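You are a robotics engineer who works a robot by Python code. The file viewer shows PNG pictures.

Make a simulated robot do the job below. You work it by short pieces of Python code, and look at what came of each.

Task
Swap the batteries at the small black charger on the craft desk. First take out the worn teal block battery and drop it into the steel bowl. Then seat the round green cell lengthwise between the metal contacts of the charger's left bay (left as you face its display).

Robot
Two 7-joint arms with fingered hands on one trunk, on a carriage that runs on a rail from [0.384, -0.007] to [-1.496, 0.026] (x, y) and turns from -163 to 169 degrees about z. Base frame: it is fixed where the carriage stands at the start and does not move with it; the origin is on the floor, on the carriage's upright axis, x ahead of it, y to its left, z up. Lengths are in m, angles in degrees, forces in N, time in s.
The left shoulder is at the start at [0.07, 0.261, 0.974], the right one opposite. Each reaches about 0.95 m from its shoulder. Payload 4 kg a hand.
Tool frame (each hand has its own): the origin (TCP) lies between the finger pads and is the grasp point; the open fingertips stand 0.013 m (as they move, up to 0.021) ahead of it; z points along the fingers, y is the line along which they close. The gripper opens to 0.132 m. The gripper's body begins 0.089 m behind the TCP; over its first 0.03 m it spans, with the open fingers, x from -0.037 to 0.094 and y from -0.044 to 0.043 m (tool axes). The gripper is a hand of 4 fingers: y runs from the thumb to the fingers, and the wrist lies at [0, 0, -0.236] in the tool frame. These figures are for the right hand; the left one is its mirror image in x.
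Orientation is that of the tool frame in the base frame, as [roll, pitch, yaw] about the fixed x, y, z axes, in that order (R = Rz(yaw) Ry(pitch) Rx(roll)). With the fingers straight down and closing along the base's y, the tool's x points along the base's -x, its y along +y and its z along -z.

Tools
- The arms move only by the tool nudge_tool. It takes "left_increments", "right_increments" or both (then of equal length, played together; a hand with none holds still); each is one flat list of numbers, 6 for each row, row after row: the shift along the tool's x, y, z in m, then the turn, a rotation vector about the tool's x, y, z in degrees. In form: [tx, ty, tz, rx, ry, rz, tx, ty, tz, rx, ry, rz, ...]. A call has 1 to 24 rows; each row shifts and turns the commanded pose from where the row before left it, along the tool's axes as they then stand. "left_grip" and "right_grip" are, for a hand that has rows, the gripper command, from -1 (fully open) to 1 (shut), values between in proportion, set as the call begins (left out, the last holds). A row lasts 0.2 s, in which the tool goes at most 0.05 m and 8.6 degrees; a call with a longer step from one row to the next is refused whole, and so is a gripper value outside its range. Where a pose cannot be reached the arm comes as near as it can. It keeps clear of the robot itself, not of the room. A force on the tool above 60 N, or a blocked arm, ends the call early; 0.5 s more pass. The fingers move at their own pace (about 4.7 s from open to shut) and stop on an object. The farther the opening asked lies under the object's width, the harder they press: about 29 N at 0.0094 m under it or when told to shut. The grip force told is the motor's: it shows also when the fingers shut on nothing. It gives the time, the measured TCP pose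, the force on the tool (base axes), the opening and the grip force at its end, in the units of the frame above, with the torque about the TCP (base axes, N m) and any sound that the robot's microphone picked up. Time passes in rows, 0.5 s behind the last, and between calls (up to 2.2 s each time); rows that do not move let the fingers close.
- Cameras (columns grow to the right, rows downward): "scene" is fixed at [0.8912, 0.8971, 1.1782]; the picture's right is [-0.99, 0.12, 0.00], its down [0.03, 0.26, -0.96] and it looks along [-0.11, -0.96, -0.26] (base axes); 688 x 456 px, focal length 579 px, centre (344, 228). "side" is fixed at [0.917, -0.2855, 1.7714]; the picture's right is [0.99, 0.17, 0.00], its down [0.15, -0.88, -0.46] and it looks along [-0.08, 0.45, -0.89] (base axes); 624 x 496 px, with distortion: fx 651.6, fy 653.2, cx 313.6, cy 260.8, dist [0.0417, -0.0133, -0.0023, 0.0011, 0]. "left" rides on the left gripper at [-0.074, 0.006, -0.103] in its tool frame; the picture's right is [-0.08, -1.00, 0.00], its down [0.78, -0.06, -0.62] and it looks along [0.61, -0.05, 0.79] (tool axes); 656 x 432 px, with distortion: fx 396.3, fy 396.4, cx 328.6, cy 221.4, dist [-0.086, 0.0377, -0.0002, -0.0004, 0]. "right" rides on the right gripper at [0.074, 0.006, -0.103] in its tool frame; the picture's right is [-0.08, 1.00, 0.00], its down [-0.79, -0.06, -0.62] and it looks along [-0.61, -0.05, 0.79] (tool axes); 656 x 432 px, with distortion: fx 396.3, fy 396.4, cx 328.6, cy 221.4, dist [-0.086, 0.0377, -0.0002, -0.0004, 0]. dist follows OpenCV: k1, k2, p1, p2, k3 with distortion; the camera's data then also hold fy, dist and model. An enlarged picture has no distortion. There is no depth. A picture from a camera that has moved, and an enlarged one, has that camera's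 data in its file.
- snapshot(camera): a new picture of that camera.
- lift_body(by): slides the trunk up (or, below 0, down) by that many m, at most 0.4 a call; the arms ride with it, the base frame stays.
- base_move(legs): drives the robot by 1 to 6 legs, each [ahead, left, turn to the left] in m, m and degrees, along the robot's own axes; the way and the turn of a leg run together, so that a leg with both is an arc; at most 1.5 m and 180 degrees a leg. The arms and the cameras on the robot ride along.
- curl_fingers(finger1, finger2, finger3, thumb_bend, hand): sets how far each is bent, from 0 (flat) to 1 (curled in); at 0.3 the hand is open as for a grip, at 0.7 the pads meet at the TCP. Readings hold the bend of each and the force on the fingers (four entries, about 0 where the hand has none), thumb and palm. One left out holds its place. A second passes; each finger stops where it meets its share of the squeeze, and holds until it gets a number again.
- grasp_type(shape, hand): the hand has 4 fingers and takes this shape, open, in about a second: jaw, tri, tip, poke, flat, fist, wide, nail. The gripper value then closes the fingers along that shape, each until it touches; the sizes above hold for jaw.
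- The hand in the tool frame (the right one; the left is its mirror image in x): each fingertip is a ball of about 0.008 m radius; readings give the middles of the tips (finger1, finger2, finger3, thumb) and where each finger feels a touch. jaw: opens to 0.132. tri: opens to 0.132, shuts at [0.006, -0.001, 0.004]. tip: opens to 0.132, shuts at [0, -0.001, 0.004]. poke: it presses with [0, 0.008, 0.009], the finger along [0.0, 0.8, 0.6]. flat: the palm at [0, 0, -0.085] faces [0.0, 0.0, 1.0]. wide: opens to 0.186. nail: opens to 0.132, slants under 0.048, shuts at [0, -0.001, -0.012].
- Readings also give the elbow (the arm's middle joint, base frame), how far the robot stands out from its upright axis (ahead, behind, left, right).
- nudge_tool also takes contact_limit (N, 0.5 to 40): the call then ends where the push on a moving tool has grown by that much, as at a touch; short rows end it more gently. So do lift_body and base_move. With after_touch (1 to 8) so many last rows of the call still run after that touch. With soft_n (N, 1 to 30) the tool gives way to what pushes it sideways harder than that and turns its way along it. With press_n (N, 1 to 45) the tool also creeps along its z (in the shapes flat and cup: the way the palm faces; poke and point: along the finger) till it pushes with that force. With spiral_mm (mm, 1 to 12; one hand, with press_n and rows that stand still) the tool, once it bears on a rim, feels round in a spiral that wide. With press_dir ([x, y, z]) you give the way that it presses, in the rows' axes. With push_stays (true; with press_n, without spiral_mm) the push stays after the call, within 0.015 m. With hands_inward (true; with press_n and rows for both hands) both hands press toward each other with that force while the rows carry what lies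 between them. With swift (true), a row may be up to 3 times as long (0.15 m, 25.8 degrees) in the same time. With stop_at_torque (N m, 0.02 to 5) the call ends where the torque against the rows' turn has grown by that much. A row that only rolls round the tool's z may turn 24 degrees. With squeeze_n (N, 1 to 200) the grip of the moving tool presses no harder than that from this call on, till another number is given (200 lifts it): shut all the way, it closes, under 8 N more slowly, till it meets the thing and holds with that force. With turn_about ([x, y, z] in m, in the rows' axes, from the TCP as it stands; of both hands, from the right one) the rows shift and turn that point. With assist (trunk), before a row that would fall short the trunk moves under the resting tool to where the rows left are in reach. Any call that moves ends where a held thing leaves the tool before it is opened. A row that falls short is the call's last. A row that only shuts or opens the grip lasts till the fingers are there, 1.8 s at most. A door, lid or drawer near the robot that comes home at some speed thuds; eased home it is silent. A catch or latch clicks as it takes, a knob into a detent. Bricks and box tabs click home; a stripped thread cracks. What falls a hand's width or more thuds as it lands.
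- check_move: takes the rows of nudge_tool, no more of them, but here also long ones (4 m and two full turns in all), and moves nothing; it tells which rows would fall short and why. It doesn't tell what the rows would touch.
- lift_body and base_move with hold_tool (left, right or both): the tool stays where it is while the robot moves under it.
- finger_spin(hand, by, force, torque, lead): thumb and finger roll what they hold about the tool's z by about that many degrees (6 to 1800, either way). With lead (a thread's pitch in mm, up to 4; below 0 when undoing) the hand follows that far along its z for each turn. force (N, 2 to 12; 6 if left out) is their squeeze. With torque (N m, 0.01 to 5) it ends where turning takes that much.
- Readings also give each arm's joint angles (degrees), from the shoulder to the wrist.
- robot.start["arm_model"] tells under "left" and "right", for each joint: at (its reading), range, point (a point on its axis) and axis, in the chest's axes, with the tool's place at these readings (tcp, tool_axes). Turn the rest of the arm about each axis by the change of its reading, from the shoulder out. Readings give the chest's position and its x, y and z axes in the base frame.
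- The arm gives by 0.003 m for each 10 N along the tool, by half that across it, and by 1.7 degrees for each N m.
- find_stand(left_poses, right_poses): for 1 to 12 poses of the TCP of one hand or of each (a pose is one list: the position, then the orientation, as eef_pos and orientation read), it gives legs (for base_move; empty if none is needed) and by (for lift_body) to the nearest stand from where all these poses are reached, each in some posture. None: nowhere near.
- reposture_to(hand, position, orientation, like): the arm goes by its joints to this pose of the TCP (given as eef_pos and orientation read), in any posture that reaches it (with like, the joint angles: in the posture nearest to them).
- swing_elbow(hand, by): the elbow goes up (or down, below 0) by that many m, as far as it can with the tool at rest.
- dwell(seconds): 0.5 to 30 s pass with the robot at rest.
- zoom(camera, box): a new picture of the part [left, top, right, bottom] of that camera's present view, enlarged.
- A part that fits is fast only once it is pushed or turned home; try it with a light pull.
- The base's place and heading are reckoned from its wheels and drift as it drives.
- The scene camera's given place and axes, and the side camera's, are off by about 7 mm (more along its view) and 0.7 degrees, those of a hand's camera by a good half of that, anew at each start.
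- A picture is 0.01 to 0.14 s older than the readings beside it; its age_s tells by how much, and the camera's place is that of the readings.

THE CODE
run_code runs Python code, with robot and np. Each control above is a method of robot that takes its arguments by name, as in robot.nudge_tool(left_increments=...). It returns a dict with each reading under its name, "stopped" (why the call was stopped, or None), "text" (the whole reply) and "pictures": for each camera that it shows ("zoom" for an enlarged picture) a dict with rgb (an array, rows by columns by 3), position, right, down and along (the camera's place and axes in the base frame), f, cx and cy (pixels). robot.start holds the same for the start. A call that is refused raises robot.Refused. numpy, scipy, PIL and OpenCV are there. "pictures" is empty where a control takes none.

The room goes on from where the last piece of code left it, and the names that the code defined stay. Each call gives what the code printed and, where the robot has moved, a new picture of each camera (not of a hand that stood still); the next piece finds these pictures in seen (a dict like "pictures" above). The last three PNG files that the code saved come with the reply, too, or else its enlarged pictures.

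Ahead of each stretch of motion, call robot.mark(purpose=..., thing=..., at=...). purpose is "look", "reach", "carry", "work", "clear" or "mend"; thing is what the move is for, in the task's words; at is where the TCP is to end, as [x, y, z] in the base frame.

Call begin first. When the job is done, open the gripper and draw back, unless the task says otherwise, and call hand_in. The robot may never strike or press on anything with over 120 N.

Request:
begin()

```text
The code runs in /workdir/runs/start0.
time_s: 0.0
left_eef_pos: [0.5178, 0.3077, 1.0777]
left_orientation: [180.0, 0.0, -180.0]
left_wrist_force: [-0.4, 0.5, 0.4]
left_wrist_torque: [0.0, 0.03, -0.01]
left_finger_gap: 0.1316
left_gripper_force: 0.1
left_shape: jaw
left_bend: [0.3, 0.3, 0.3, 0.3]
left_finger forces: [0.0, 0.0, 0.0, 0.0, 0.0, 0.0]
left_fingertips: [[-0.0227, 0.0739, 0.0046], [-0.0001, 0.074, 0.005], [0.0226, 0.0736, 0.0047], [0.0002, -0.0756, 0.0038]]
left_joint angles: [131.8, 43.9, -101.4, 74.2, -65.2, 115.2, -57.2]
left_elbow: [0.2892, 0.4965, 1.166]
right_eef_pos: [0.6542, -0.2063, 1.1146]
right_orientation: [180.0, 0.0, -180.0]
right_wrist_force: [0.5, -0.2, 0.3]
right_wrist_torque: [-0.02, -0.01, 0.0]
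right_finger_gap: 0.1319
right_gripper_force: 0.0
right_shape: jaw
right_bend: [0.3, 0.3, 0.3, 0.3]
right_finger forces: [0.0, 0.0, 0.0, 0.0, 0.0, 0.0]
right_fingertips: [[0.0224, 0.0742, 0.0056], [-0.0001, 0.0737, 0.005], [-0.0226, 0.074, 0.0044], [0.0002, -0.0752, 0.0039]]
right_joint angles: [127.7, 12.0, -98.7, 45.3, 117.8, -115.2, -53.2]
right_elbow: [0.3647, -0.3061, 1.1982]
trunk travel left (down, up): [-0.451, 0.489]
robot x, y, heading: [0.0015, -0.0003, -0.3]
stands out: [0.706, 1.708, 0.572, 0.383]
chest position: [-0.0001, 0.0001, 0.9737]
chest axes: [[1.0, 0.0, 0.0], [0.0, 1.0, 0.0], [0.0, 0.0, 1.0]]
at 0 s; pictures: scene, right, left, side
```

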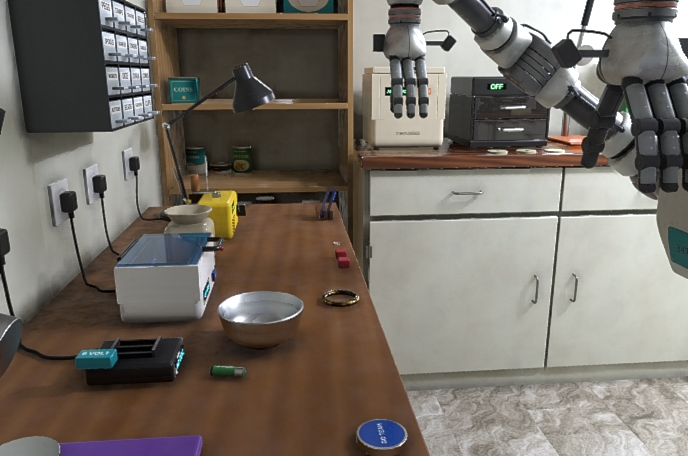

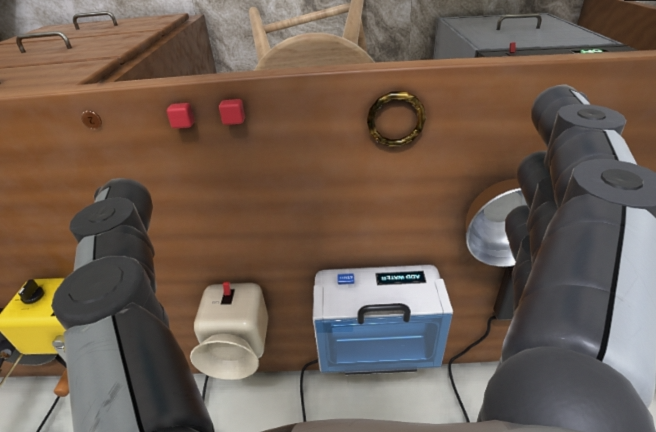

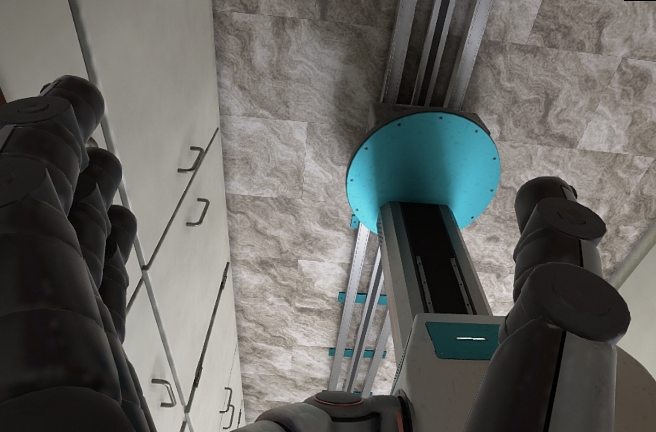

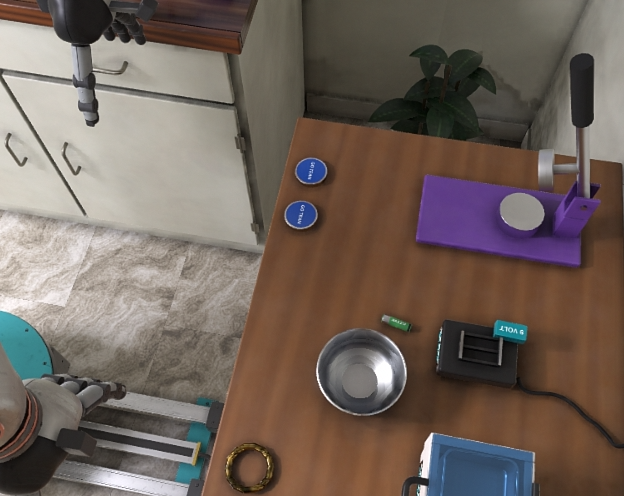

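```python
from PIL import Image
import cv2, json
print(robot.start.keys())
for k,v in robot.start.items():
    if k not in('pictures','text'): print(k, v)
def sv(p,name): Image.fromarray(p['rgb']).save(name)
z1=robot.zoom(camera='side',box=[420,300,540,400]); p1=z1['pictures']['zoom']; sv(p1,'z1.png')
z2=robot.zoom(camera='scene',box=[65,315,195,400]); p2=z2['pictures']['zoom']; sv(p2,'z2.png')
z3=robot.zoom(camera='side',box=[360,290,430,350]); p3=z3['pictures']['zoom']; sv(p3,'z3.png')
for p in (p1,p2,p3): print({k:(v if k!='rgb' else v.shape) for k,v in p.items()})
print(z1['text'])
```

```text
dict_keys(['stopped', 'text', 'time_s', 'left_eef_pos', 'left_orientation', 'left_wrist_force', 'left_wrist_torque', 'left_finger_gap', 'left_gripper_force', 'left_shape', 'left_bend', 'left_finger forces', 'left_fingertips', 'left_joint angles', 'left_elbow', 'right_eef_pos', 'right_orientation', 'right_wrist_force', 'right_wrist_torque', 'right_finger_gap', 'right_gripper_force', 'right_shape', 'right_bend', 'right_finger forces', 'right_fingertips', 'right_joint angles', 'right_elbow', 'trunk travel left (down, up)', 'robot x, y, heading', 'stands out', 'chest position', 'chest axes', 'pictures', 'arm_model'])
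stopped None
time_s 0.0
left_eef_pos [0.5178, 0.3077, 1.0777]
left_orientation [180.0, 0.0, -180.0]
left_wrist_force [-0.4, 0.5, 0.4]
left_wrist_torque [0.0, 0.03, -0.01]
left_finger_gap 0.1316
left_gripper_force 0.1
left_shape jaw
left_bend [0.3, 0.3, 0.3, 0.3]
left_finger forces [0.0, 0.0, 0.0, 0.0, 0.0, 0.0]
left_fingertips [[-0.0227, 0.0739, 0.0046], [-0.0001, 0.074, 0.005], [0.0226, 0.0736, 0.0047], [0.0002, -0.0756, 0.0038]]
left_joint angles [131.8, 43.9, -101.4, 74.2, -65.2, 115.2, -57.2]
left_elbow [0.2892, 0.4965, 1.166]
right_eef_pos [0.6542, -0.2063, 1.1146]
right_orientation [180.0, 0.0, -180.0]
right_wrist_force [0.5, -0.2, 0.3]
right_wrist_torque [-0.02, -0.01, 0.0]
right_finger_gap 0.1319
right_gripper_force 0.0
right_shape jaw
right_bend [0.3, 0.3, 0.3, 0.3]
right_finger forces [0.0, 0.0, 0.0, 0.0, 0.0, 0.0]
right_fingertips [[0.0224, 0.0742, 0.0056], [-0.0001, 0.0737, 0.005], [-0.0226, 0.074, 0.0044], [0.0002, -0.0752, 0.0039]]
right_joint angles [127.7, 12.0, -98.7, 45.3, 117.8, -115.2, -53.2]
right_elbow [0.3647, -0.3061, 1.1982]
trunk travel left (down, up) [-0.451, 0.489]
robot x, y, heading [0.0015, -0.0003, -0.3]
stands out [0.706, 1.708, 0.572, 0.383]
chest position [-0.0001, 0.0001, 0.9737]
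chest axes [[1.0, 0.0, 0.0], [0.0, 1.0, 0.0], [0.0, 0.0, 1.0]]
arm_model {'left': {'at': [131.83, 43.88, -101.41, 74.17, -65.24, 115.16, -57.16], 'range': [[-66.0, 170.0], [-23.0, 147.0], [-147.0, 147.0], [2.0, 144.0], [-164.0, 164.0], [-115.0, 115.0], [-172.0, 172.0]], 'point': [[0.07, 0.1879, 0.0], [0.07, 0.261, 0.0], [0.13, 0.3385, 0.0537], [0.2901, 0.4971, 0.1887], [0.3813, 0.4722, 0.2455], [0.517, 0.3075, 0.3411], [0.517, 0.3075, 0.2861]], 'axis': [[0.0, -1.0, 0.0], [-0.6669, 0.0, 0.7452], [-0.5371, -0.6931, -0.4807], [0.5515, 0.1426, -0.8219], [-0.7605, 0.4907, -0.4252], [0.5421, 0.8403, 0.0], [-0.0001, 0.0001, 1.0]], 'slides': [False, False, False, False, False, False, False], 'tcp': [0.5171, 0.3075, 0.1047], 'tool_axes': [[-1.0, -0.0001, -0.0001], [-0.0001, 1.0, -0.0001], [0.0001, -0.0001, -1.0]]}, 'right': {'at': [127.72, 11.96, -98.67, 45.33, 117.76, -115.17, -53.16], 'range': [[-66.0, 170.0], [-23.0, 147.0], [-147.0, 147.0], [2.0, 144.0], [-164.0, 164.0], [-115.0, 115.0], [-172.0, 172.0]], 'point': [[0.07, -0.1879, 0.0], [0.07, -0.261, 0.0], [0.1565, -0.2842, 0.0669], [0.3663, -0.3079, 0.2232], [0.4546, -0.2765, 0.2813], [0.6562, -0.2066, 0.3768], [0.6562, -0.2066, 0.3218]], 'axis': [[0.0, -1.0, 0.0], [0.6118, 0.0, -0.791], [0.7739, -0.2072, 0.5985], [-0.5801, 0.1475, 0.8011], [0.7249, 0.5421, 0.425], [0.599, -0.8007, -0.0003], [-0.0004, 0.0001, -1.0]], 'slides': [False, False, False, False, False, False, False], 'tcp': [0.6562, -0.2066, 0.1404], 'tool_axes': [[-1.0, 0.0006, 0.0004], [0.0006, 1.0, 0.0001], [-0.0004, 0.0001, -1.0]]}}
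{'position': array([ 0.917 , -0.2855,  1.7714]), 'right': array([0.9863, 0.1651, 0.    ]), 'down': array([ 0.1467, -0.8764, -0.4586]), 'along': array([-0.0757,  0.4523, -0.8886]), 'f': 3250.9, 'cx': -514.2, 'cy': -195.0, 'age_s': 0.045, 'rgb': (497, 624, 3)}
{'position': array([0.8912, 0.8971, 1.1782]), 'right': array([-0.993 ,  0.1181,  0.    ]), 'down': array([ 0.0311,  0.2614, -0.9647]), 'along': array([-0.114 , -0.958 , -0.2633]), 'f': 3063.8, 'cx': 1476.6, 'cy': -457.4, 'age_s': 0.067, 'rgb': (456, 688, 3)}
{'position': array([ 0.917 , -0.2855,  1.7714]), 'right': array([0.9863, 0.1651, 0.    ]), 'down': array([ 0.1467, -0.8764, -0.4586]), 'along': array([-0.0757,  0.4523, -0.8886]), 'f': 5403.3, 'cx': -362.2, 'cy': -241.6, 'age_s': 0.045, 'rgb': (497, 624, 3)}
4.99 times; it has an f, cx and cy of its own
at 0 s; pictures: z1.png, z2.png, z3.png
```

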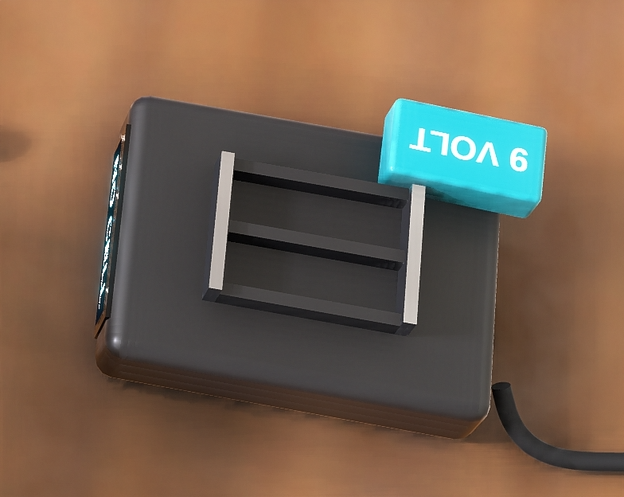

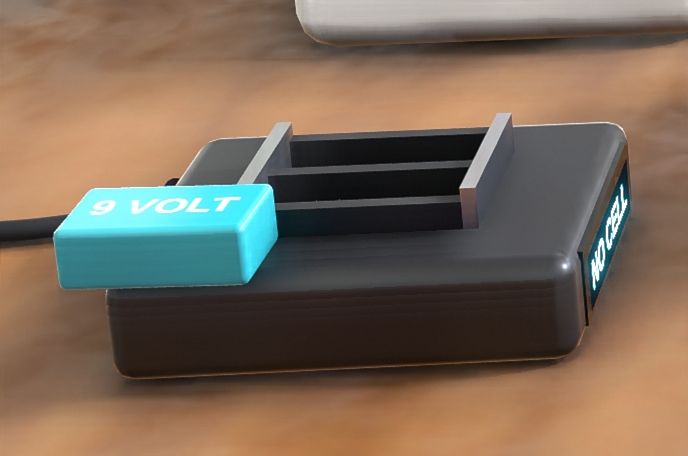

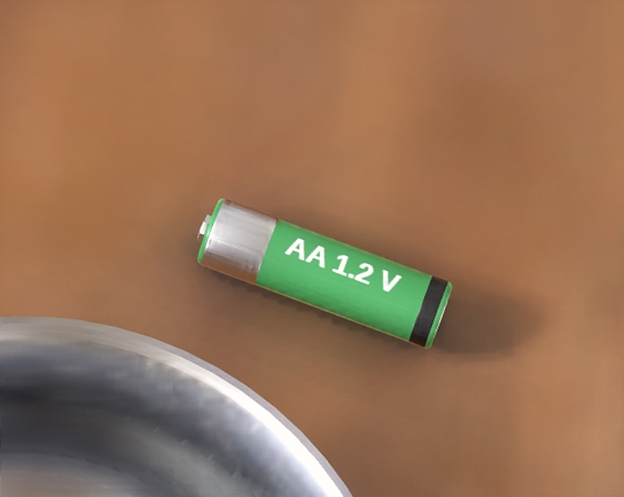

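```python
def ray(p,uv):
    u,v=uv
    if 'dist' in p and p['dist'] is not None:
        K=np.array([[p['f'],0,p['cx']],[0,p.get('fy',p['f']),p['cy']],[0,0,1]])
        x,y=cv2.undistortPoints(np.array([[[u,v]]],float),K,np.array(p['dist'],float))[0,0]
    else:
        x=(u-p['cx'])/p['f']; y=(v-p['cy'])/p['f']
    d=np.array(p['right'])*x+np.array(p['down'])*y+np.array(p['along'])
    return np.array(p['position'],float), d/np.linalg.norm(d)
def tri(*obs):
    A=np.zeros((3,3));b=np.zeros(3);rs=[]
    for p,uv in obs:
        o,d=ray(p,uv);M=np.eye(3)-np.outer(d,d);A+=M;b+=M@o;rs.append((o,M))
    X=np.linalg.solve(A,b)
    return X,[round(float(np.linalg.norm(M@(X-o))),4) for o,M in rs]
def onz(p,uv,z):
    o,d=ray(p,uv);return o+d*(z-o[2])/d[2]
def proj(p,X):
    q=np.array(X)-np.array(p['position'])
    c=np.array([q@p['right'],q@p['down'],q@p['along']])
    if 'dist' in p and p['dist'] is not None:
        K=np.array([[p['f'],0,p['cx']],[0,p.get('fy',p['f']),p['cy']],[0,0,1]])
        return cv2.projectPoints(c.reshape(1,1,3),np.zeros(3),np.zeros(3),K,np.array(p['dist'],float))[0].ravel()
    return np.array([p['cx']+p['f']*c[0]/c[2],p['cy']+p['f']*c[1]/c[2]])
np.set_printoptions(precision=4,suppress=True)
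pts={'F+o':((222,152),(476,188)),'F+i':((235,153),(459,189)),'F-o':((209,288),(512,113)),'F-i':((223,290),(497,114)),
'R-i':((403,322),(292,122)),'R-o':((417,324),(276,123)),
'B f+':((398,100),(238,225)),'B r+':((546,128),(56,230)),'B f-':((387,145),(272,185)),'B r-':((541,175),(90,188))}
for k,(a,b) in pts.items(): print(k,*tri((p1,a),(p2,b)))
z4=robot.zoom(camera='scene',box=[195,345,265,391]); p4=z4['pictures']['zoom']; sv(p4,'z4.png')
z5=robot.zoom(camera='scene',box=[200,275,330,361]); p5=z5['pictures']['zoom']; sv(p5,'z5.png')
z6=robot.zoom(camera='side',box=[300,315,430,425]); p6=z6['pictures']['zoom']; sv(p6,'z6.png')
```

```text
F+o [1.0779 0.1245 0.7968] [0.0088, 0.0088]
F+i [1.0821 0.1248 0.7969] [0.0087, 0.0087]
F-o [1.0768 0.0784 0.7965] [0.0088, 0.0088]
F-i [1.081  0.0785 0.7965] [0.0089, 0.0089]
R-i [1.137  0.0767 0.7968] [0.0088, 0.0088]
R-o [1.1414 0.0767 0.7968] [0.0088, 0.0088]
B f+ [1.1319 0.1488 0.8023] [0.0083, 0.0083]
B r+ [1.1781 0.1461 0.8028] [0.0088, 0.0088]
B f- [1.128  0.1316 0.8047] [0.0088, 0.0088]
B r- [1.1754 0.1285 0.8056] [0.0095, 0.0095]
at 0 s; pictures: z4.png, z5.png, z6.png
```

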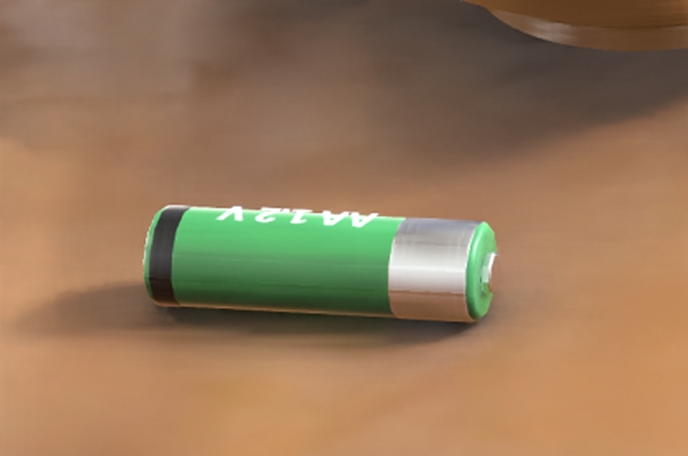

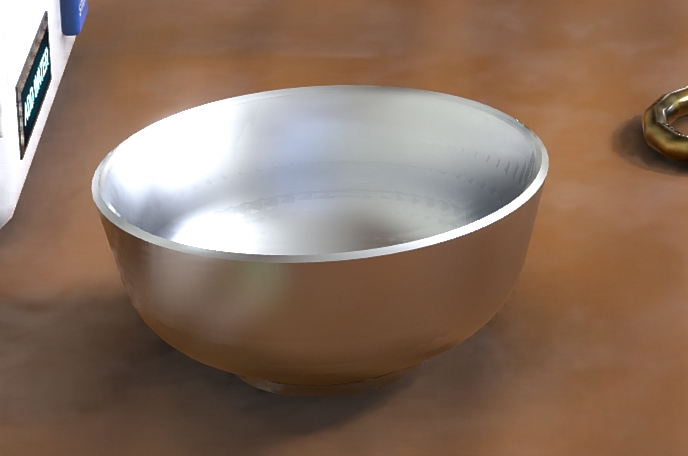

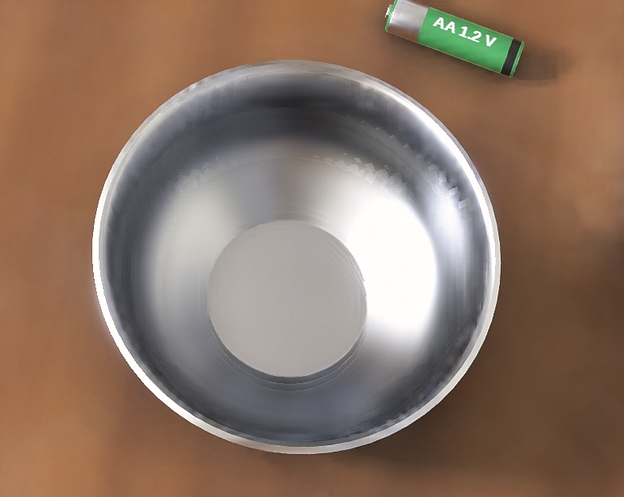

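```python
def Z(cam,box,name):
    p=robot.zoom(camera=cam,box=box)['pictures']['zoom']; sv(p,name); return p
from scipy.spatial.transform import Rotation as Rot
def Rm(o): return Rot.from_euler('xyz',o,degrees=True).as_matrix()
def tips(r,h): 
    return np.array(r[h+'_eef_pos'])+np.array(r[h+'_fingertips'])@Rm(r[h+'_orientation']).T
S=robot.start
for h in('left','right'):
    for t in tips(S,h): print(h,t,proj(S['pictures']['scene'],t),proj(S['pictures']['side'],t))
pa=Z('scene',[360,60,460,130],'a.png')
pb=Z('scene',[570,120,688,200],'b.png')
pc=Z('side',[50,10,190,130],'c.png')
print({k:v for k,v in S['pictures']['right'].items() if k!='rgb'})
```

```text
left [0.5405 0.3816 1.0731] [640.2687 182.3598] [133.225   39.0816]
left [0.5179 0.3817 1.0727] [661.9537 182.2706] [118.1795  37.2134]
left [0.4952 0.3813 1.073 ] [683.2987 181.3808] [102.8666  35.2115]
left [0.5176 0.2321 1.0739] [583.4186 158.5508] [ 84.8126 117.4632]
right [ 0.6318 -0.1321  1.109 ] [420.1788 110.2097] [ 67.005 383.729]
right [ 0.6543 -0.1326  1.1096] [407.7726 109.948 ] [ 87.6427 387.4762]
right [ 0.6768 -0.1323  1.1102] [395.4037 109.7147] [108.631 390.498]
right [ 0.654  -0.2815  1.1107] [391.5123 104.5452] [ 34.0294 543.1273]
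{'position': array([ 0.5812, -0.1999,  1.2168]), 'right': array([ 0.0778,  0.997 , -0.0011]), 'down': array([ 0.7849, -0.0605,  0.6167]), 'along': array([ 0.6148, -0.0489, -0.7872]), 'f': 396.3, 'cx': 328.6, 'cy': 221.4, 'fy': 396.4, 'dist': array([-0.086 ,  0.0377, -0.0002, -0.0004,  0.    ]), 'model': 'radial', 'age_s': 0.043}
at 0 s; pictures: a.png, b.png, c.png
```

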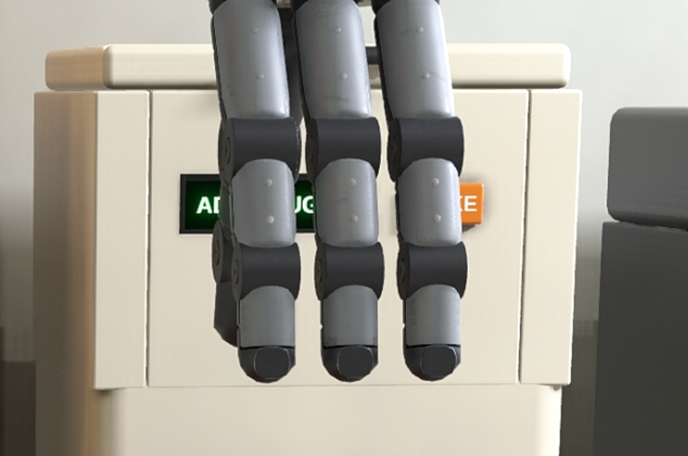

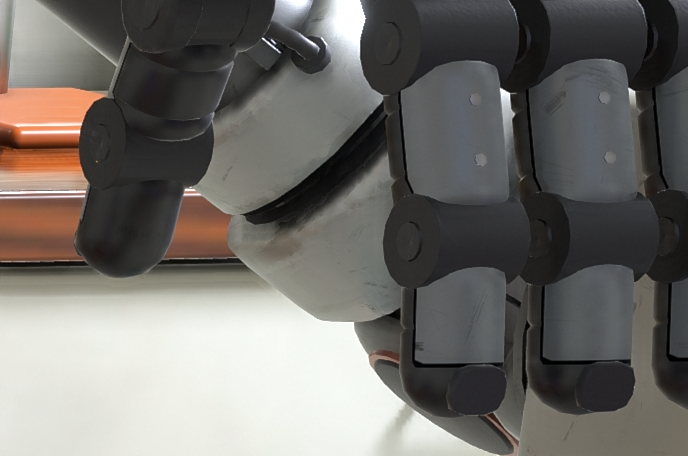

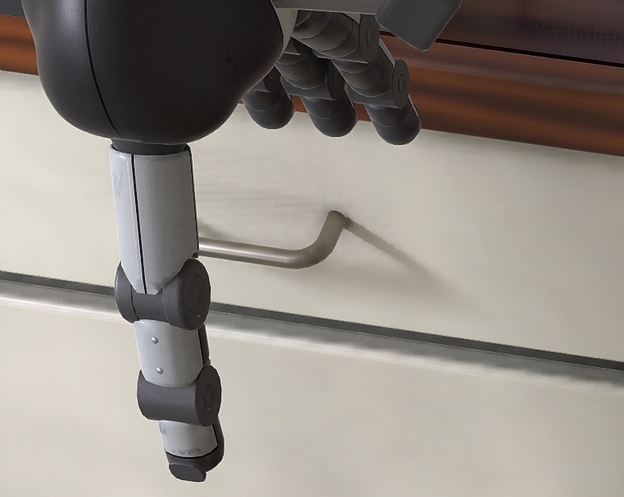

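```python
pd=Z('side',[55,355,145,425],'d.png')
pe=Z('right',[340,70,460,160],'e.png')
pf=Z('side',[205,426,293,496],'f.png')
for h in('left','right'):
    for t in tips(S,h): print(h,proj(pa,t),proj(pb,t),proj(pc,t),proj(pd,t))
```

```text
left [1844.1197  797.0805] [415.9672 355.4455] [367.011  120.3518] [  547.835  -2184.4034]
left [1985.3853  796.4991] [539.5746 354.9367] [304.943  113.1712] [  444.0279 -2196.4128]
left [2124.4356  790.7025] [661.2436 349.8647] [241.8628 105.4952] [  338.5279 -2209.2508]
left [1473.7744  641.9785] [ 91.9151 219.7311] [164.8449 443.8223] [  209.7174 -1643.4073]
right [410.3612 327.0641] [-838.5714  -55.8189] [  89.1679 1548.3697] [ 83.1496 203.9201]
right [329.5417 325.3591] [-909.2886  -57.3108] [ 174.4491 1564.1757] [225.7802 230.3551]
right [248.9652 323.8391] [-979.793   -58.6408] [ 261.345  1576.9742] [371.1112 251.7604]
right [223.6151 290.163 ] [-1001.9743   -88.1074] [ -42.5883 2205.2179] [-137.2093 1302.4819]
at 0 s; pictures: d.png, e.png, f.png
```

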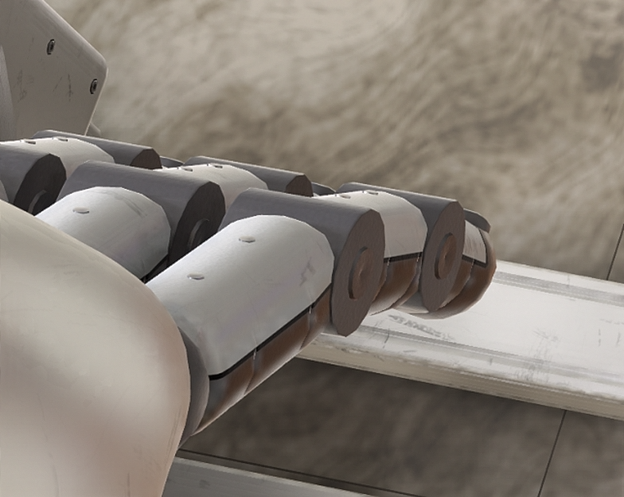

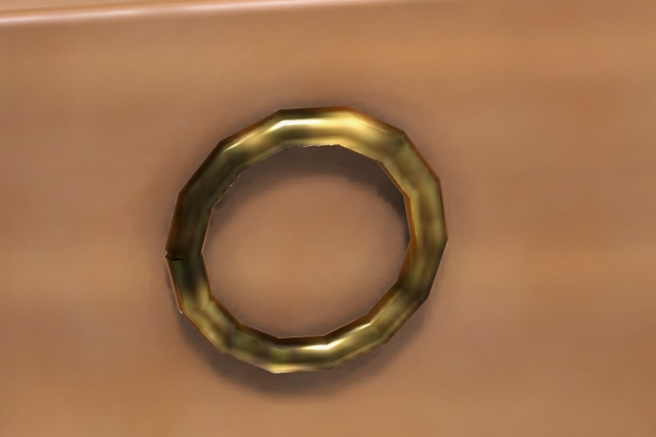

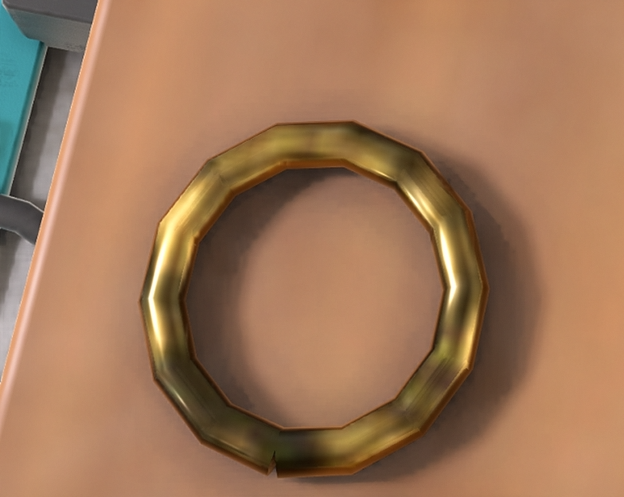

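```python
pg=Z('scene',[305,275,375,321],'g.png')
ph=Z('scene',[70,330,140,376],'h.png')
pi_=Z('side',[450,312,535,378],'i.png')
```

```text
at 0 s; pictures: g.png, h.png, i.png
```

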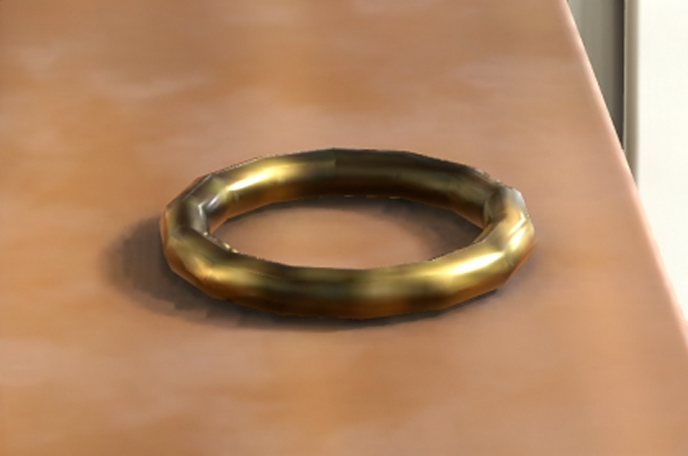

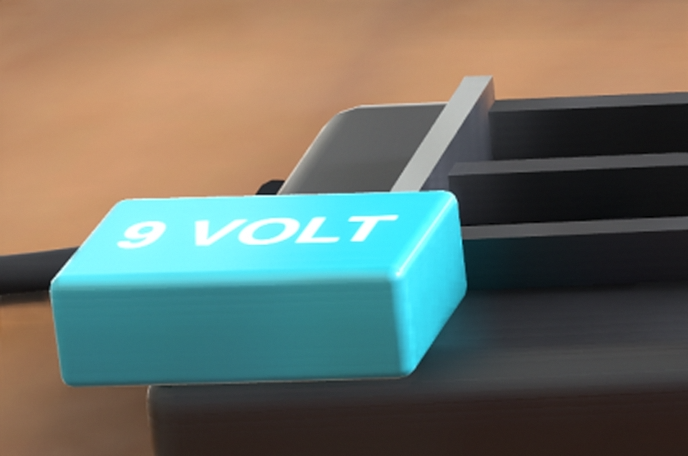

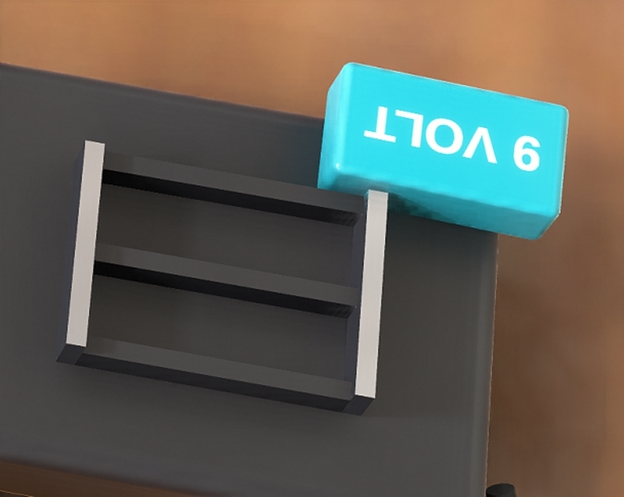

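```python
from scipy.optimize import least_squares
def corr(p,c):
    # c: 3 shift (cam axes), 3 rotvec (cam axes)
    B=np.array([p['right'],p['down'],p['along']]).T
    U,_,Vt=np.linalg.svd(B);B=U@Vt
    B2=B@Rot.from_rotvec(c[3:]).as_matrix()
    q=dict(p);q['position']=np.array(p['position'])+B@c[:3];q['right'],q['down'],q['along']=B2.T
    return q
TL,TR=tips(S,'left'),tips(S,'right')
known=[('scene',pa,(432,353),TR[0]),('scene',pa,(349,353),TR[1]),('scene',pa,(266,354),TR[2]),
('scene',pb,(123,234),TL[3]),('scene',pb,(450,370),TL[0]),('scene',pb,(577,367),TL[1]),
('side',pc,(398,122),TL[0]),('side',pc,(335,114),TL[1]),('side',pc,(271,106),TL[2]),('side',pc,(196,447),TL[3]),('side',pd,(443,265),TR[2])]
free={k:[('side',p1,a),('scene',p2,b)] for k,(a,b) in pts.items() if k[0] in 'FR'}
free['ring']=[('right',pe,(307,240)),('side',pf,(313,299)),('scene',pg,(348,233))]
free['nub']=[('side',p3,(203,226)),('scene',p4,(491,271))]
free['badge']=[('side',S['pictures']['side'],(301,214)),('scene',S['pictures']['scene'],(382,433.5))]
cams=['scene','side','right','left']
def BA(known,free):
    names=list(free)
    X0=[tri(*[(p,uv) for _,p,uv in free[n]])[0] for n in names]
    def res(x):
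        C={c:x[6*i:6*i+6] for i,c in enumerate(cams)};r=[]
        for c in cams:
            k=1 if c in('scene','side') else .55
            r+=list(C[c][:3]/(k*np.array([.005,.005,.008])))+list(C[c][3:]/(k*np.radians(.5)))
        for c,p,uv,X in known:
            o,d=ray(corr(p,C[c]),uv);r+=list(np.cross(X-o,d)/.001)
        for i,n in enumerate(names):
            X=x[24+3*i:27+3*i]
            for c,p,uv in free[n]:
                o,d=ray(corr(p,C[c]),uv);r+=list(np.cross(X-o,d)/(.0012 if n=='badge' else .0005))
        return np.array(r)
    s=least_squares(res,np.r_[np.zeros(24),np.ravel(X0)],x_scale=.001,diff_step=None,jac='3-point')
    return {c:s.x[6*i:6*i+6] for i,c in enumerate(cams)},{n:s.x[24+3*i:27+3*i] for i,n in enumerate(names)},s
C,P,s=BA(known,free)
print(s.cost)
for c in C: print(c,C[c][:3],np.degrees(C[c][3:]))
for n in P: print(n,P[n])
print(np.round(s.fun[24:],1))
sd=lambda p:corr(p,C['side']); sc=lambda p:corr(p,C['scene'])
for k,(a,b) in pts.items(): print(k,*tri((sd(p1),a),(sc(p2),b)))
```

```text
4.1732692883864
scene [-0.0017  0.0015  0.0038] [ 0.556  -0.2342  0.2292]
side [-0.0065 -0.0032  0.0016] [-0.1698 -0.2872  0.0852]
right [ 0.0005 -0.0001 -0.0003] [0.0121 0.0403 0.0084]
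left [-0.  0.  0.] [0. 0. 0.]
F+o [1.0733 0.1216 0.8034]
F+i [1.0775 0.1219 0.8035]
F-o [1.0723 0.0757 0.8036]
F-i [1.0765 0.0758 0.8035]
R-i [1.1321 0.0745 0.8038]
R-o [1.1364 0.0746 0.8038]
ring [ 0.7822 -0.1329  0.7659]
nub [0.9485 0.1378 0.7687]
badge [0.7821 0.3099 0.772 ]
[-0.3  0.1 -0.6  0.1 -0.  -0.1  0.6 -0.2  0.5 -0.5  0.3 -0.6  0.1 -0.1
  0.3 -0.2  0.1  0.  -0.2 -0.3 -0.2  0.1 -0.  -0.1  0.2  0.2  0.1 -0.1
  0.2  0.2 -0.3 -0.7 -0.1  0.  -0.2 -0.1  0.   0.1 -0.2 -0.   0.   0.
 -0.  -0.   0.   0.  -0.1 -0.   0.   0.  -0.1  0.1 -0.3 -0.1  0.   0.1
 -0.3 -0.   0.1  0.  -0.  -0.1  0.1 -0.   0.1  0.  -0.  -0.1  0.1 -0.
 -0.  -0.   0.   0.2  0.   0.  -0.1  0.2 -0.   0.3  0.1 -0.  -0.1  0.3
 -0.  -0.  -0.  -0.   0.  -0. ]
F+o [1.0733 0.1216 0.8034] [0.0001, 0.0001]
F+i [1.0775 0.1219 0.8035] [0.0, 0.0]
F-o [1.0723 0.0757 0.8036] [0.0, 0.0]
F-i [1.0765 0.0758 0.8035] [0.0002, 0.0002]
R-i [1.1321 0.0745 0.8038] [0.0001, 0.0001]
R-o [1.1364 0.0746 0.8038] [0.0001, 0.0001]
B f+ [1.1269 0.1463 0.8086] [0.0004, 0.0004]
B r+ [1.1727 0.1441 0.809 ] [0.0001, 0.0001]
B f- [1.123  0.1292 0.8111] [0.0001, 0.0001]
B r- [1.1701 0.1264 0.812 ] [0.0007, 0.0007]
at 0 s; pictures: none, as the robot has not moved
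```

```python
print('F bottom outer -y (side)', [onz(sd(p1),(202,299),z) for z in(.788,.790,.792)])
print('F bottom outer +y (scene)', [onz(sc(p2),(478,227),z) for z in(.788,.790,.792)])
print('rib top', tri((sd(pi_),(104,154)),(sc(p2),(459,203))), tri((sd(pi_),(96,243)),(sc(p2),(470,167))))
print('cell ends', onz(sd(p3),(210,231),.7683), onz(sd(p3),(442,317),.7683), onz(sc(p4),(481,272),.7683), onz(sc(p4),(160,256),.7683))
def box(c,yaw,d):
    R=Rm([0,0,yaw]);V=[np.array(c)+R@(np.array([i,j,k])*np.array(d)/2) for i in(-1,1) for j in(-1,1) for k in(-1,1)]
    return [(V[a],V[b]) for a in range(8) for b in range(a) if bin(a^b).count('1')==1]
def draw(p,segs,name,col=(255,0,0)):
    im=p['rgb'].copy()
    for a,b in segs:
        A=proj(p,a)*16;B=proj(p,b)*16
        cv2.line(im,tuple(int(v) for v in A),tuple(int(v) for v in B),col,1,cv2.LINE_AA,4)
    Image.fromarray(im).save(name);return im
segs=box([1.1478,0.1365,0.8025],-3,[.0485,.0265,.0175])+box([1.0748,0.0988,0.797],-1.3,[.004,.046,.013])+box([1.1348,0.0975,0.797],-1.3,[.004,.046,.013])
draw(sd(pi_),segs,'o1.png');draw(sc(p2),segs,'o2.png')
# bowl rim
rs=[(93,255),(500,262),(295,60),(300,453)];rc=[(92,190),(549,160),(345,85),(290,262)]
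def rr(x):
    return [np.linalg.norm(onz(sd(p6),u,x[2])[:2]-x[:2])-x[3] for u in rs]+[np.linalg.norm(onz(sc(p5),u,x[2])[:2]-x[:2])-x[3] for u in rc]
b=least_squares(rr,[.93,.03,.82,.07]);print(b.x,b.fun)
```

```text
F bottom outer -y (side) [array([1.073 , 0.0775, 0.788 ]), array([1.0726, 0.0768, 0.79  ]), array([1.0723, 0.076 , 0.792 ])]
F bottom outer +y (scene) [array([1.0755, 0.1136, 0.788 ]), array([1.0746, 0.1176, 0.79  ]), array([1.0736, 0.1217, 0.792 ])]
rib top (array([1.0781, 0.1213, 0.7991]), [0.0001, 0.0001]) (array([1.0784, 0.1008, 0.7996]), [0.0007, 0.0007])
cell ends [0.9498 0.1371 0.7683] [0.9973 0.1265 0.7683] [0.9501 0.1372 0.7683] [0.9968 0.1266 0.7683]
[0.9264 0.0252 0.8219 0.068 ] [-0.0003 -0.0004 -0.0004 -0.0003 -0.     -0.0001  0.0007  0.0008]
at 0 s; pictures: o1.png, o2.png
```

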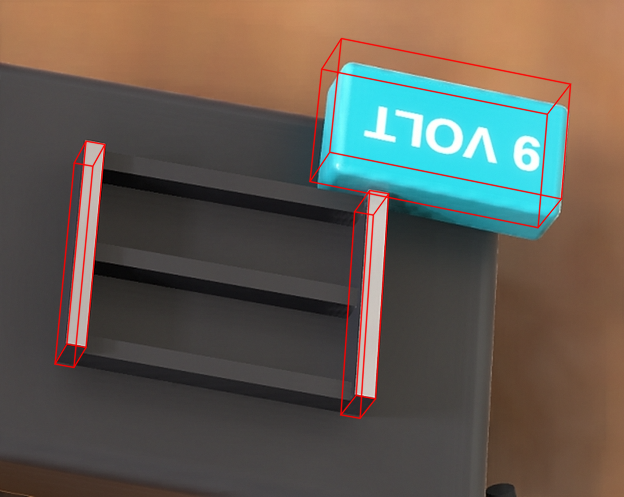

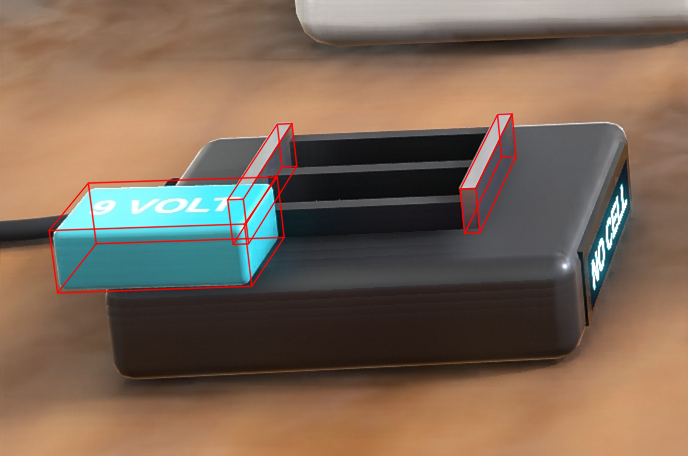

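```python
BLK=np.array([1.148,0.1345,0.8005]); CELL=np.array([0.9735,0.1319,0.7683]); BAY=np.array([1.1048,0.1087,0.7988]); BOWL=np.array([0.9264,0.0252,0.822])
poses=[[1.149,0.1345,0.806,180,0,178],[1.149,0.1345,0.90,180,0,178],[0.926,0.025,0.80,180,0,178],[0.926,0.025,0.88,180,0,178],[0.9735,0.132,0.772,180,0,167.3],[1.105,0.109,0.81,180,0,178.7]]
r=robot.find_stand(left_poses=poses);print(r['text'])
r=robot.find_stand(right_poses=poses);print(r['text'])
segs=box(BLK,-1.5,[.048,.026,.017])+box(BAY,-1.3,[.055,.017,.0016])
draw(sd(pi_),segs,'o1.png');draw(sc(ph),segs,'o2.png')
Z('scene',[130,40,370,260],'k.png');
pr=S['pictures']['right'];ps=sc(S['pictures']['scene'])
print('yellow',tri((pr,(30,288)),(ps,(216,193))))
for y in(-.6,-.7,-.8,-.9,-1.0):
    o,d=ray(ps,(252,90));print(o+d*(y-o[1])/d[1])
print('desk far corner',onz(ps,(335,205),.761),'lamp base',onz(ps,(186,212),.78))
```

```text
legs: [[0.3816, -0.0067, 0.0], [0.0, 0.0, -30.0]]
by: 0.1
legs: [[0.3816, -0.0067, 0.0], [0.0, 0.0, 60.0]]
by: 0.0
yellow (array([ 1.0383, -0.7255,  0.8283]), [0.0432, 0.0432])
[ 0.9493 -0.6     1.1433]
[ 0.9531 -0.7     1.1412]
[ 0.9569 -0.8     1.139 ]
[ 0.9607 -0.9     1.1368]
[ 0.9645 -1.      1.1346]
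desk far corner [ 0.7074 -0.9793  0.761 ] lamp base [ 1.1728 -0.8576  0.78  ]
at 0 s; pictures: scene, side, o1.png, o2.png, k.png
```

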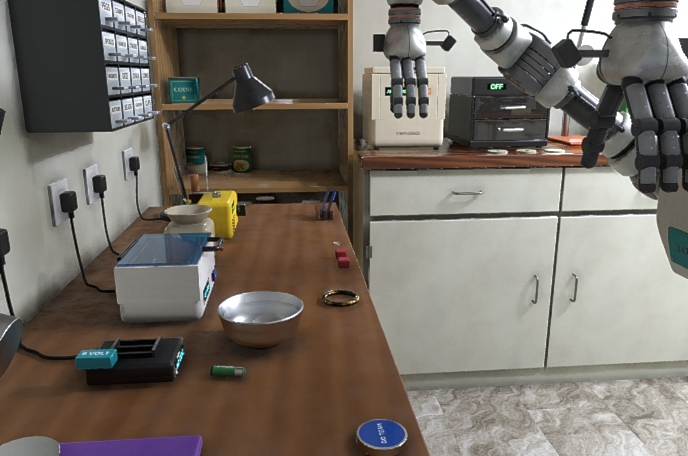

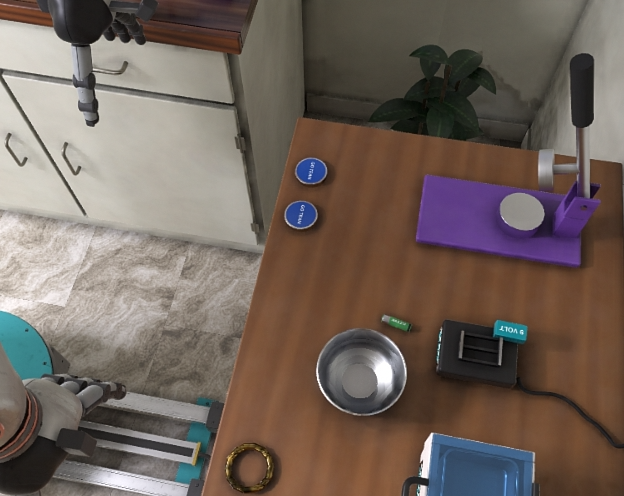

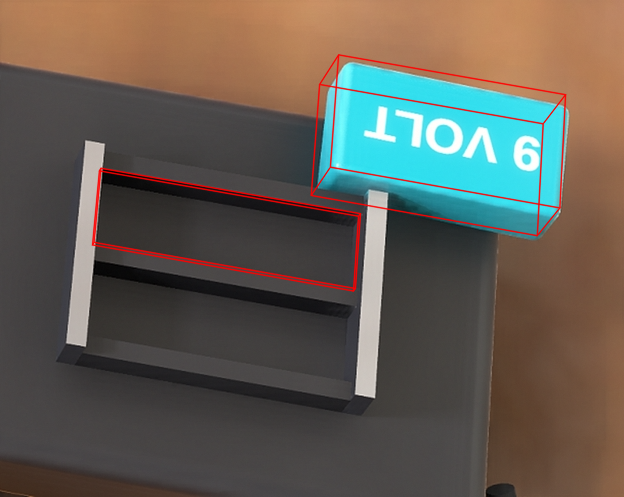

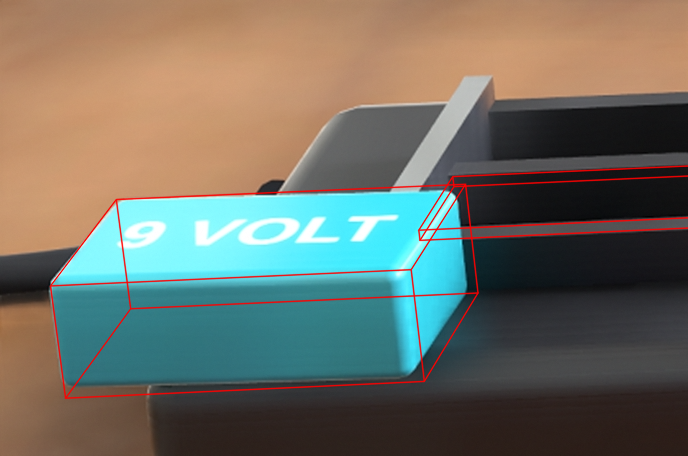

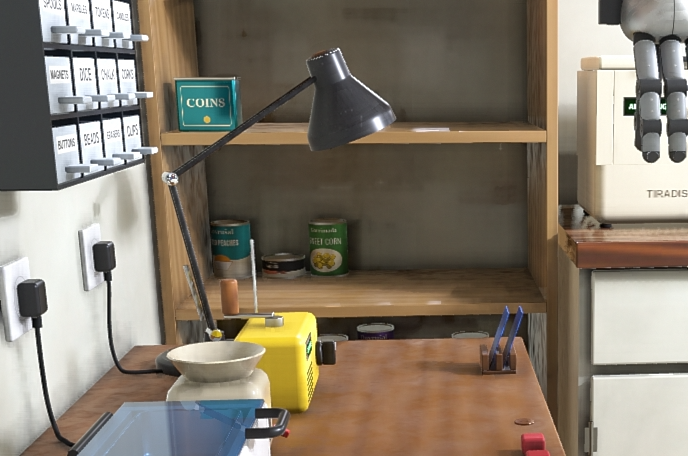

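```python
BLK=np.array([1.149,0.134,0.801])
robot.mark(purpose='reach',thing='worn teal block battery',at=[1.149,0.134,0.806])
r=robot.base_move(legs=[[0.3816,-0.0067,0.0],[0.0,0.0,-30.0]]);print(r['text'])
if r['stopped'] is None:
    r=robot.grasp_type(shape='tip',hand='left');print(r['text'])
```

```text
time_s: 4.2
left_eef_pos: [0.9808, 0.0011, 1.0782]
left_orientation: [-180.0, 0.0, 150.0]
left_wrist_force: [0.6, 0.3, -0.3]
left_wrist_torque: [0.01, -0.03, -0.02]
left_finger_gap: 0.1316
left_gripper_force: 0.1
left_shape: jaw
left_bend: [0.3, 0.3, 0.3, 0.3]
left_finger forces: [0.1, 0.0, 0.0, 0.1, 0.1, 0.1]
left_fingertips: [[-0.0227, 0.0739, 0.0046], [-0.0001, 0.074, 0.005], [0.0226, 0.0736, 0.0047], [0.0002, -0.0756, 0.0038]]
left_joint angles: [131.8, 43.9, -101.4, 74.2, -65.2, 115.2, -57.2]
left_elbow: [0.8791, 0.279, 1.1636]
right_eef_pos: [0.8444, -0.5139, 1.1146]
right_orientation: [-180.0, 0.0, 150.1]
right_wrist_force: [-0.1, -0.3, 0.8]
right_wrist_torque: [0.0, 0.01, -0.03]
right_finger_gap: 0.1319
right_gripper_force: 0.0
right_shape: jaw
right_bend: [0.3, 0.3, 0.3, 0.3]
right_finger forces: [0.0, 0.1, 0.0, 0.0, 0.0, 0.0]
right_fingertips: [[0.0224, 0.0742, 0.0056], [-0.0001, 0.0737, 0.005], [-0.0226, 0.074, 0.0044], [0.0002, -0.0752, 0.0039]]
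right_joint angles: [127.7, 12.0, -98.7, 45.3, 117.8, -115.2, -53.2]
right_elbow: [0.5463, -0.4557, 1.1969]
trunk travel left (down, up): [-0.451, 0.489]
robot x, y, heading: [0.3798, -0.0069, -29.9]
stands out: [0.706, 1.885, 0.571, 1.113]
chest position: [0.3801, -0.0075, 0.9727]
chest axes: [[0.8672, -0.498, -0.0001], [0.498, 0.8672, 0.0005], [-0.0002, -0.0005, 1.0]]
time_s: 5.1
left_eef_pos: [0.981, 0.0014, 1.0781]
left_orientation: [-180.0, 0.0, 150.0]
left_wrist_force: [0.0, 0.6, 0.0]
left_wrist_torque: [-0.03, 0.0, -0.01]
left_finger_gap: 0.1317
left_gripper_force: 0.0
left_shape: tip
left_bend: [0.05, 0.3, 0.05, 0.28]
left_finger forces: [0.1, 0.1, 0.0, 0.1, 0.0, 0.0]
left_fingertips: [[-0.0235, 0.0968, -0.0081], [-0.0001, 0.074, 0.005], [0.0234, 0.0974, -0.0084], [0.0002, -0.0756, 0.0038]]
left_joint angles: [131.8, 43.9, -101.4, 74.2, -65.2, 115.2, -57.2]
left_elbow: [0.8791, 0.2813, 1.1657]
right_eef_pos: [0.8444, -0.5136, 1.1147]
right_orientation: [-180.0, 0.0, 150.1]
right_wrist_force: [0.5, 1.2, -0.5]
right_wrist_torque: [-0.02, 0.0, 0.0]
right_finger_gap: 0.1319
right_gripper_force: 0.0
right_shape: jaw
right_bend: [0.3, 0.3, 0.3, 0.3]
right_finger forces: [0.1, 0.0, 0.1, 0.1, 0.0, 0.0]
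right_fingertips: [[0.0224, 0.0742, 0.0056], [-0.0001, 0.0737, 0.005], [-0.0226, 0.074, 0.0044], [0.0002, -0.0752, 0.0039]]
right_joint angles: [127.7, 12.0, -98.7, 45.3, 117.8, -115.2, -53.2]
right_elbow: [0.5454, -0.4528, 1.1956]
trunk travel left (down, up): [-0.451, 0.489]
robot x, y, heading: [0.3798, -0.0069, -29.9]
stands out: [0.706, 1.885, 0.571, 1.113]
chest position: [0.3802, -0.0071, 0.9727]
chest axes: [[0.867, -0.4983, 0.0], [0.4983, 0.867, 0.0001], [0.0, -0.0001, 1.0]]
at 5 s; pictures: scene, right, left, side
```

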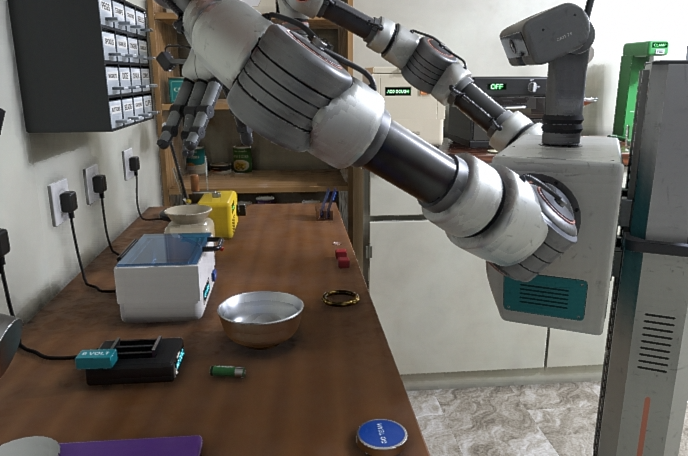

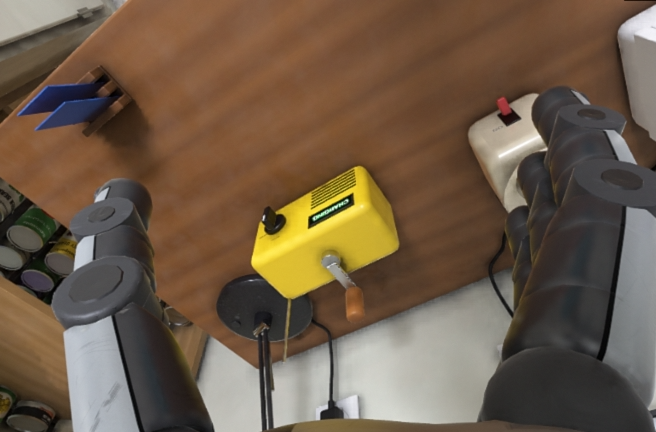

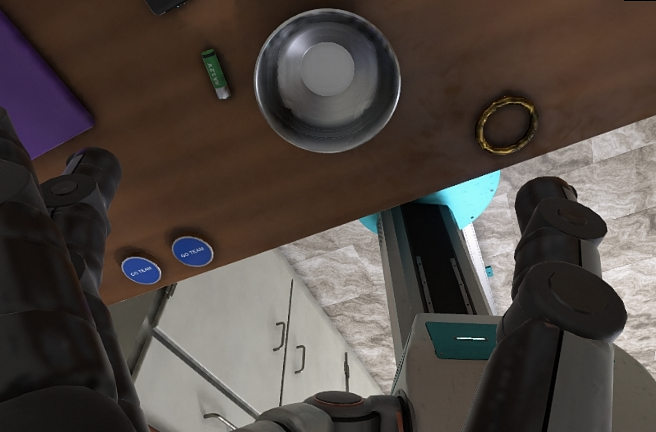

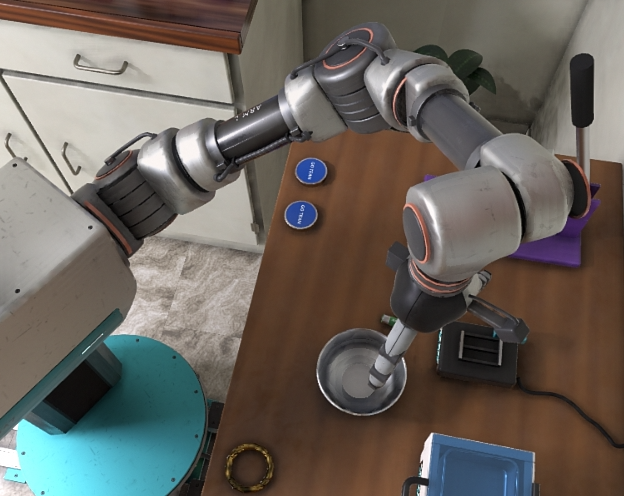

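```python
last=r; r1=r
print('handle',tri((sd(seen['side']),(582,58)),(sc(seen['scene']),(-3,112))))
L1=seen['left']
for n,X in dict(cell=CELL,bowl=BOWL,ring=P['ring'],badge=P['badge']).items(): print(n,proj(L1,X))
la=Z('left',[170,40,270,106],'la.png'); lb=Z('left',[455,92,555,158],'lb.png'); lc=Z('left',[115,225,225,297],'lc.png')
from scipy.spatial.transform import Slerp
CMD=[np.array(r['left_eef_pos']),Rm(r['left_orientation'])]
def down(yaw): return Rm([180,0,180+yaw])
def rows_to(way,start=None):
    # way: list of (pos,R) absolute, one per row
    p,R=start or CMD; out=[]
    for q,Q in way:
        out+=list(R.T@(np.array(q)-p))+list(Rot.from_matrix(R.T@Q).as_rotvec(degrees=True)); p,R=np.array(q),Q
    return [float(v) for v in out]
def bez(ctrl,R1,n,start=None,ease=True,rot_span=(0,1)):
    from math import comb
    p,R=start or CMD; c=np.array([p]+[np.array(k,float) for k in ctrl]); m=len(c)-1
    t=np.linspace(0,1,400); B=sum(comb(m,i)*((1-t)**(m-i)*t**i)[:,None]*c[i] for i in range(m+1))
    s=np.r_[0,np.cumsum(np.linalg.norm(np.diff(B,axis=0),axis=1))]; s/=max(s[-1],1e-9)
    u=np.arange(1,n+1)/n
    if ease: u=u*u*(3-2*u)
    sl=Slerp([0,1],Rot.from_matrix([R,R1]))
    return [(np.array([np.interp(a,s,B[:,k]) for k in range(3)]),sl(float(np.clip((a-rot_span[0])/(rot_span[1]-rot_span[0]),0,1))).as_matrix()) for a in u]
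def show(r):
    print('stopped',r['stopped'])
    print('\n'.join(l for l in r['text'].split('\n') if not l.startswith(('right_','stands','chest axes'))))
def go(way,**kw):
    global last
    r=robot.nudge_tool(left_increments=rows_to(way),**kw); last=r
    if r['stopped'] is None and 'press_n' not in kw: CMD[0],CMD[1]=np.array(way[-1][0]),way[-1][1]
    else: CMD[0],CMD[1]=np.array(r['left_eef_pos']),Rm(r['left_orientation'])
    show(r); return r
way=bez([[1.149,0.134,0.98],[1.149,0.134,0.86]],down(-2),13)
test=way+[([1.149,0.134,0.806],down(-2)),([1.149,0.134,0.88],down(-2)),([0.926,0.025,0.88],down(-10)),([0.926,0.025,0.80],down(-10)),([0.926,0.025,0.88],down(-10)),([0.9735,0.132,0.86],down(-12.7)),([0.9735,0.132,0.77],down(-12.7)),([1.105,0.109,0.86],down(-1.3)),([1.105,0.109,0.80],down(-1.3))]
print(robot.check_move(left_increments=rows_to(test))['text'])
```

```text
handle (array([1.1331, 0.3604, 1.1504]), [0.0051, 0.0051])
cell [219.9455  82.7761]
bowl [331.0053  97.4742]
ring [507.5155 134.1219]
badge [193.6889 258.42  ]
every row is in reach
left fingertips at the last pose, as now bent (base frame): [[1.129, 0.207, 0.808], [1.106, 0.184, 0.795], [1.083, 0.207, 0.808], [1.103, 0.034, 0.796]]
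at 5 s; pictures: scene, side, la.png, lb.png, lc.png
```

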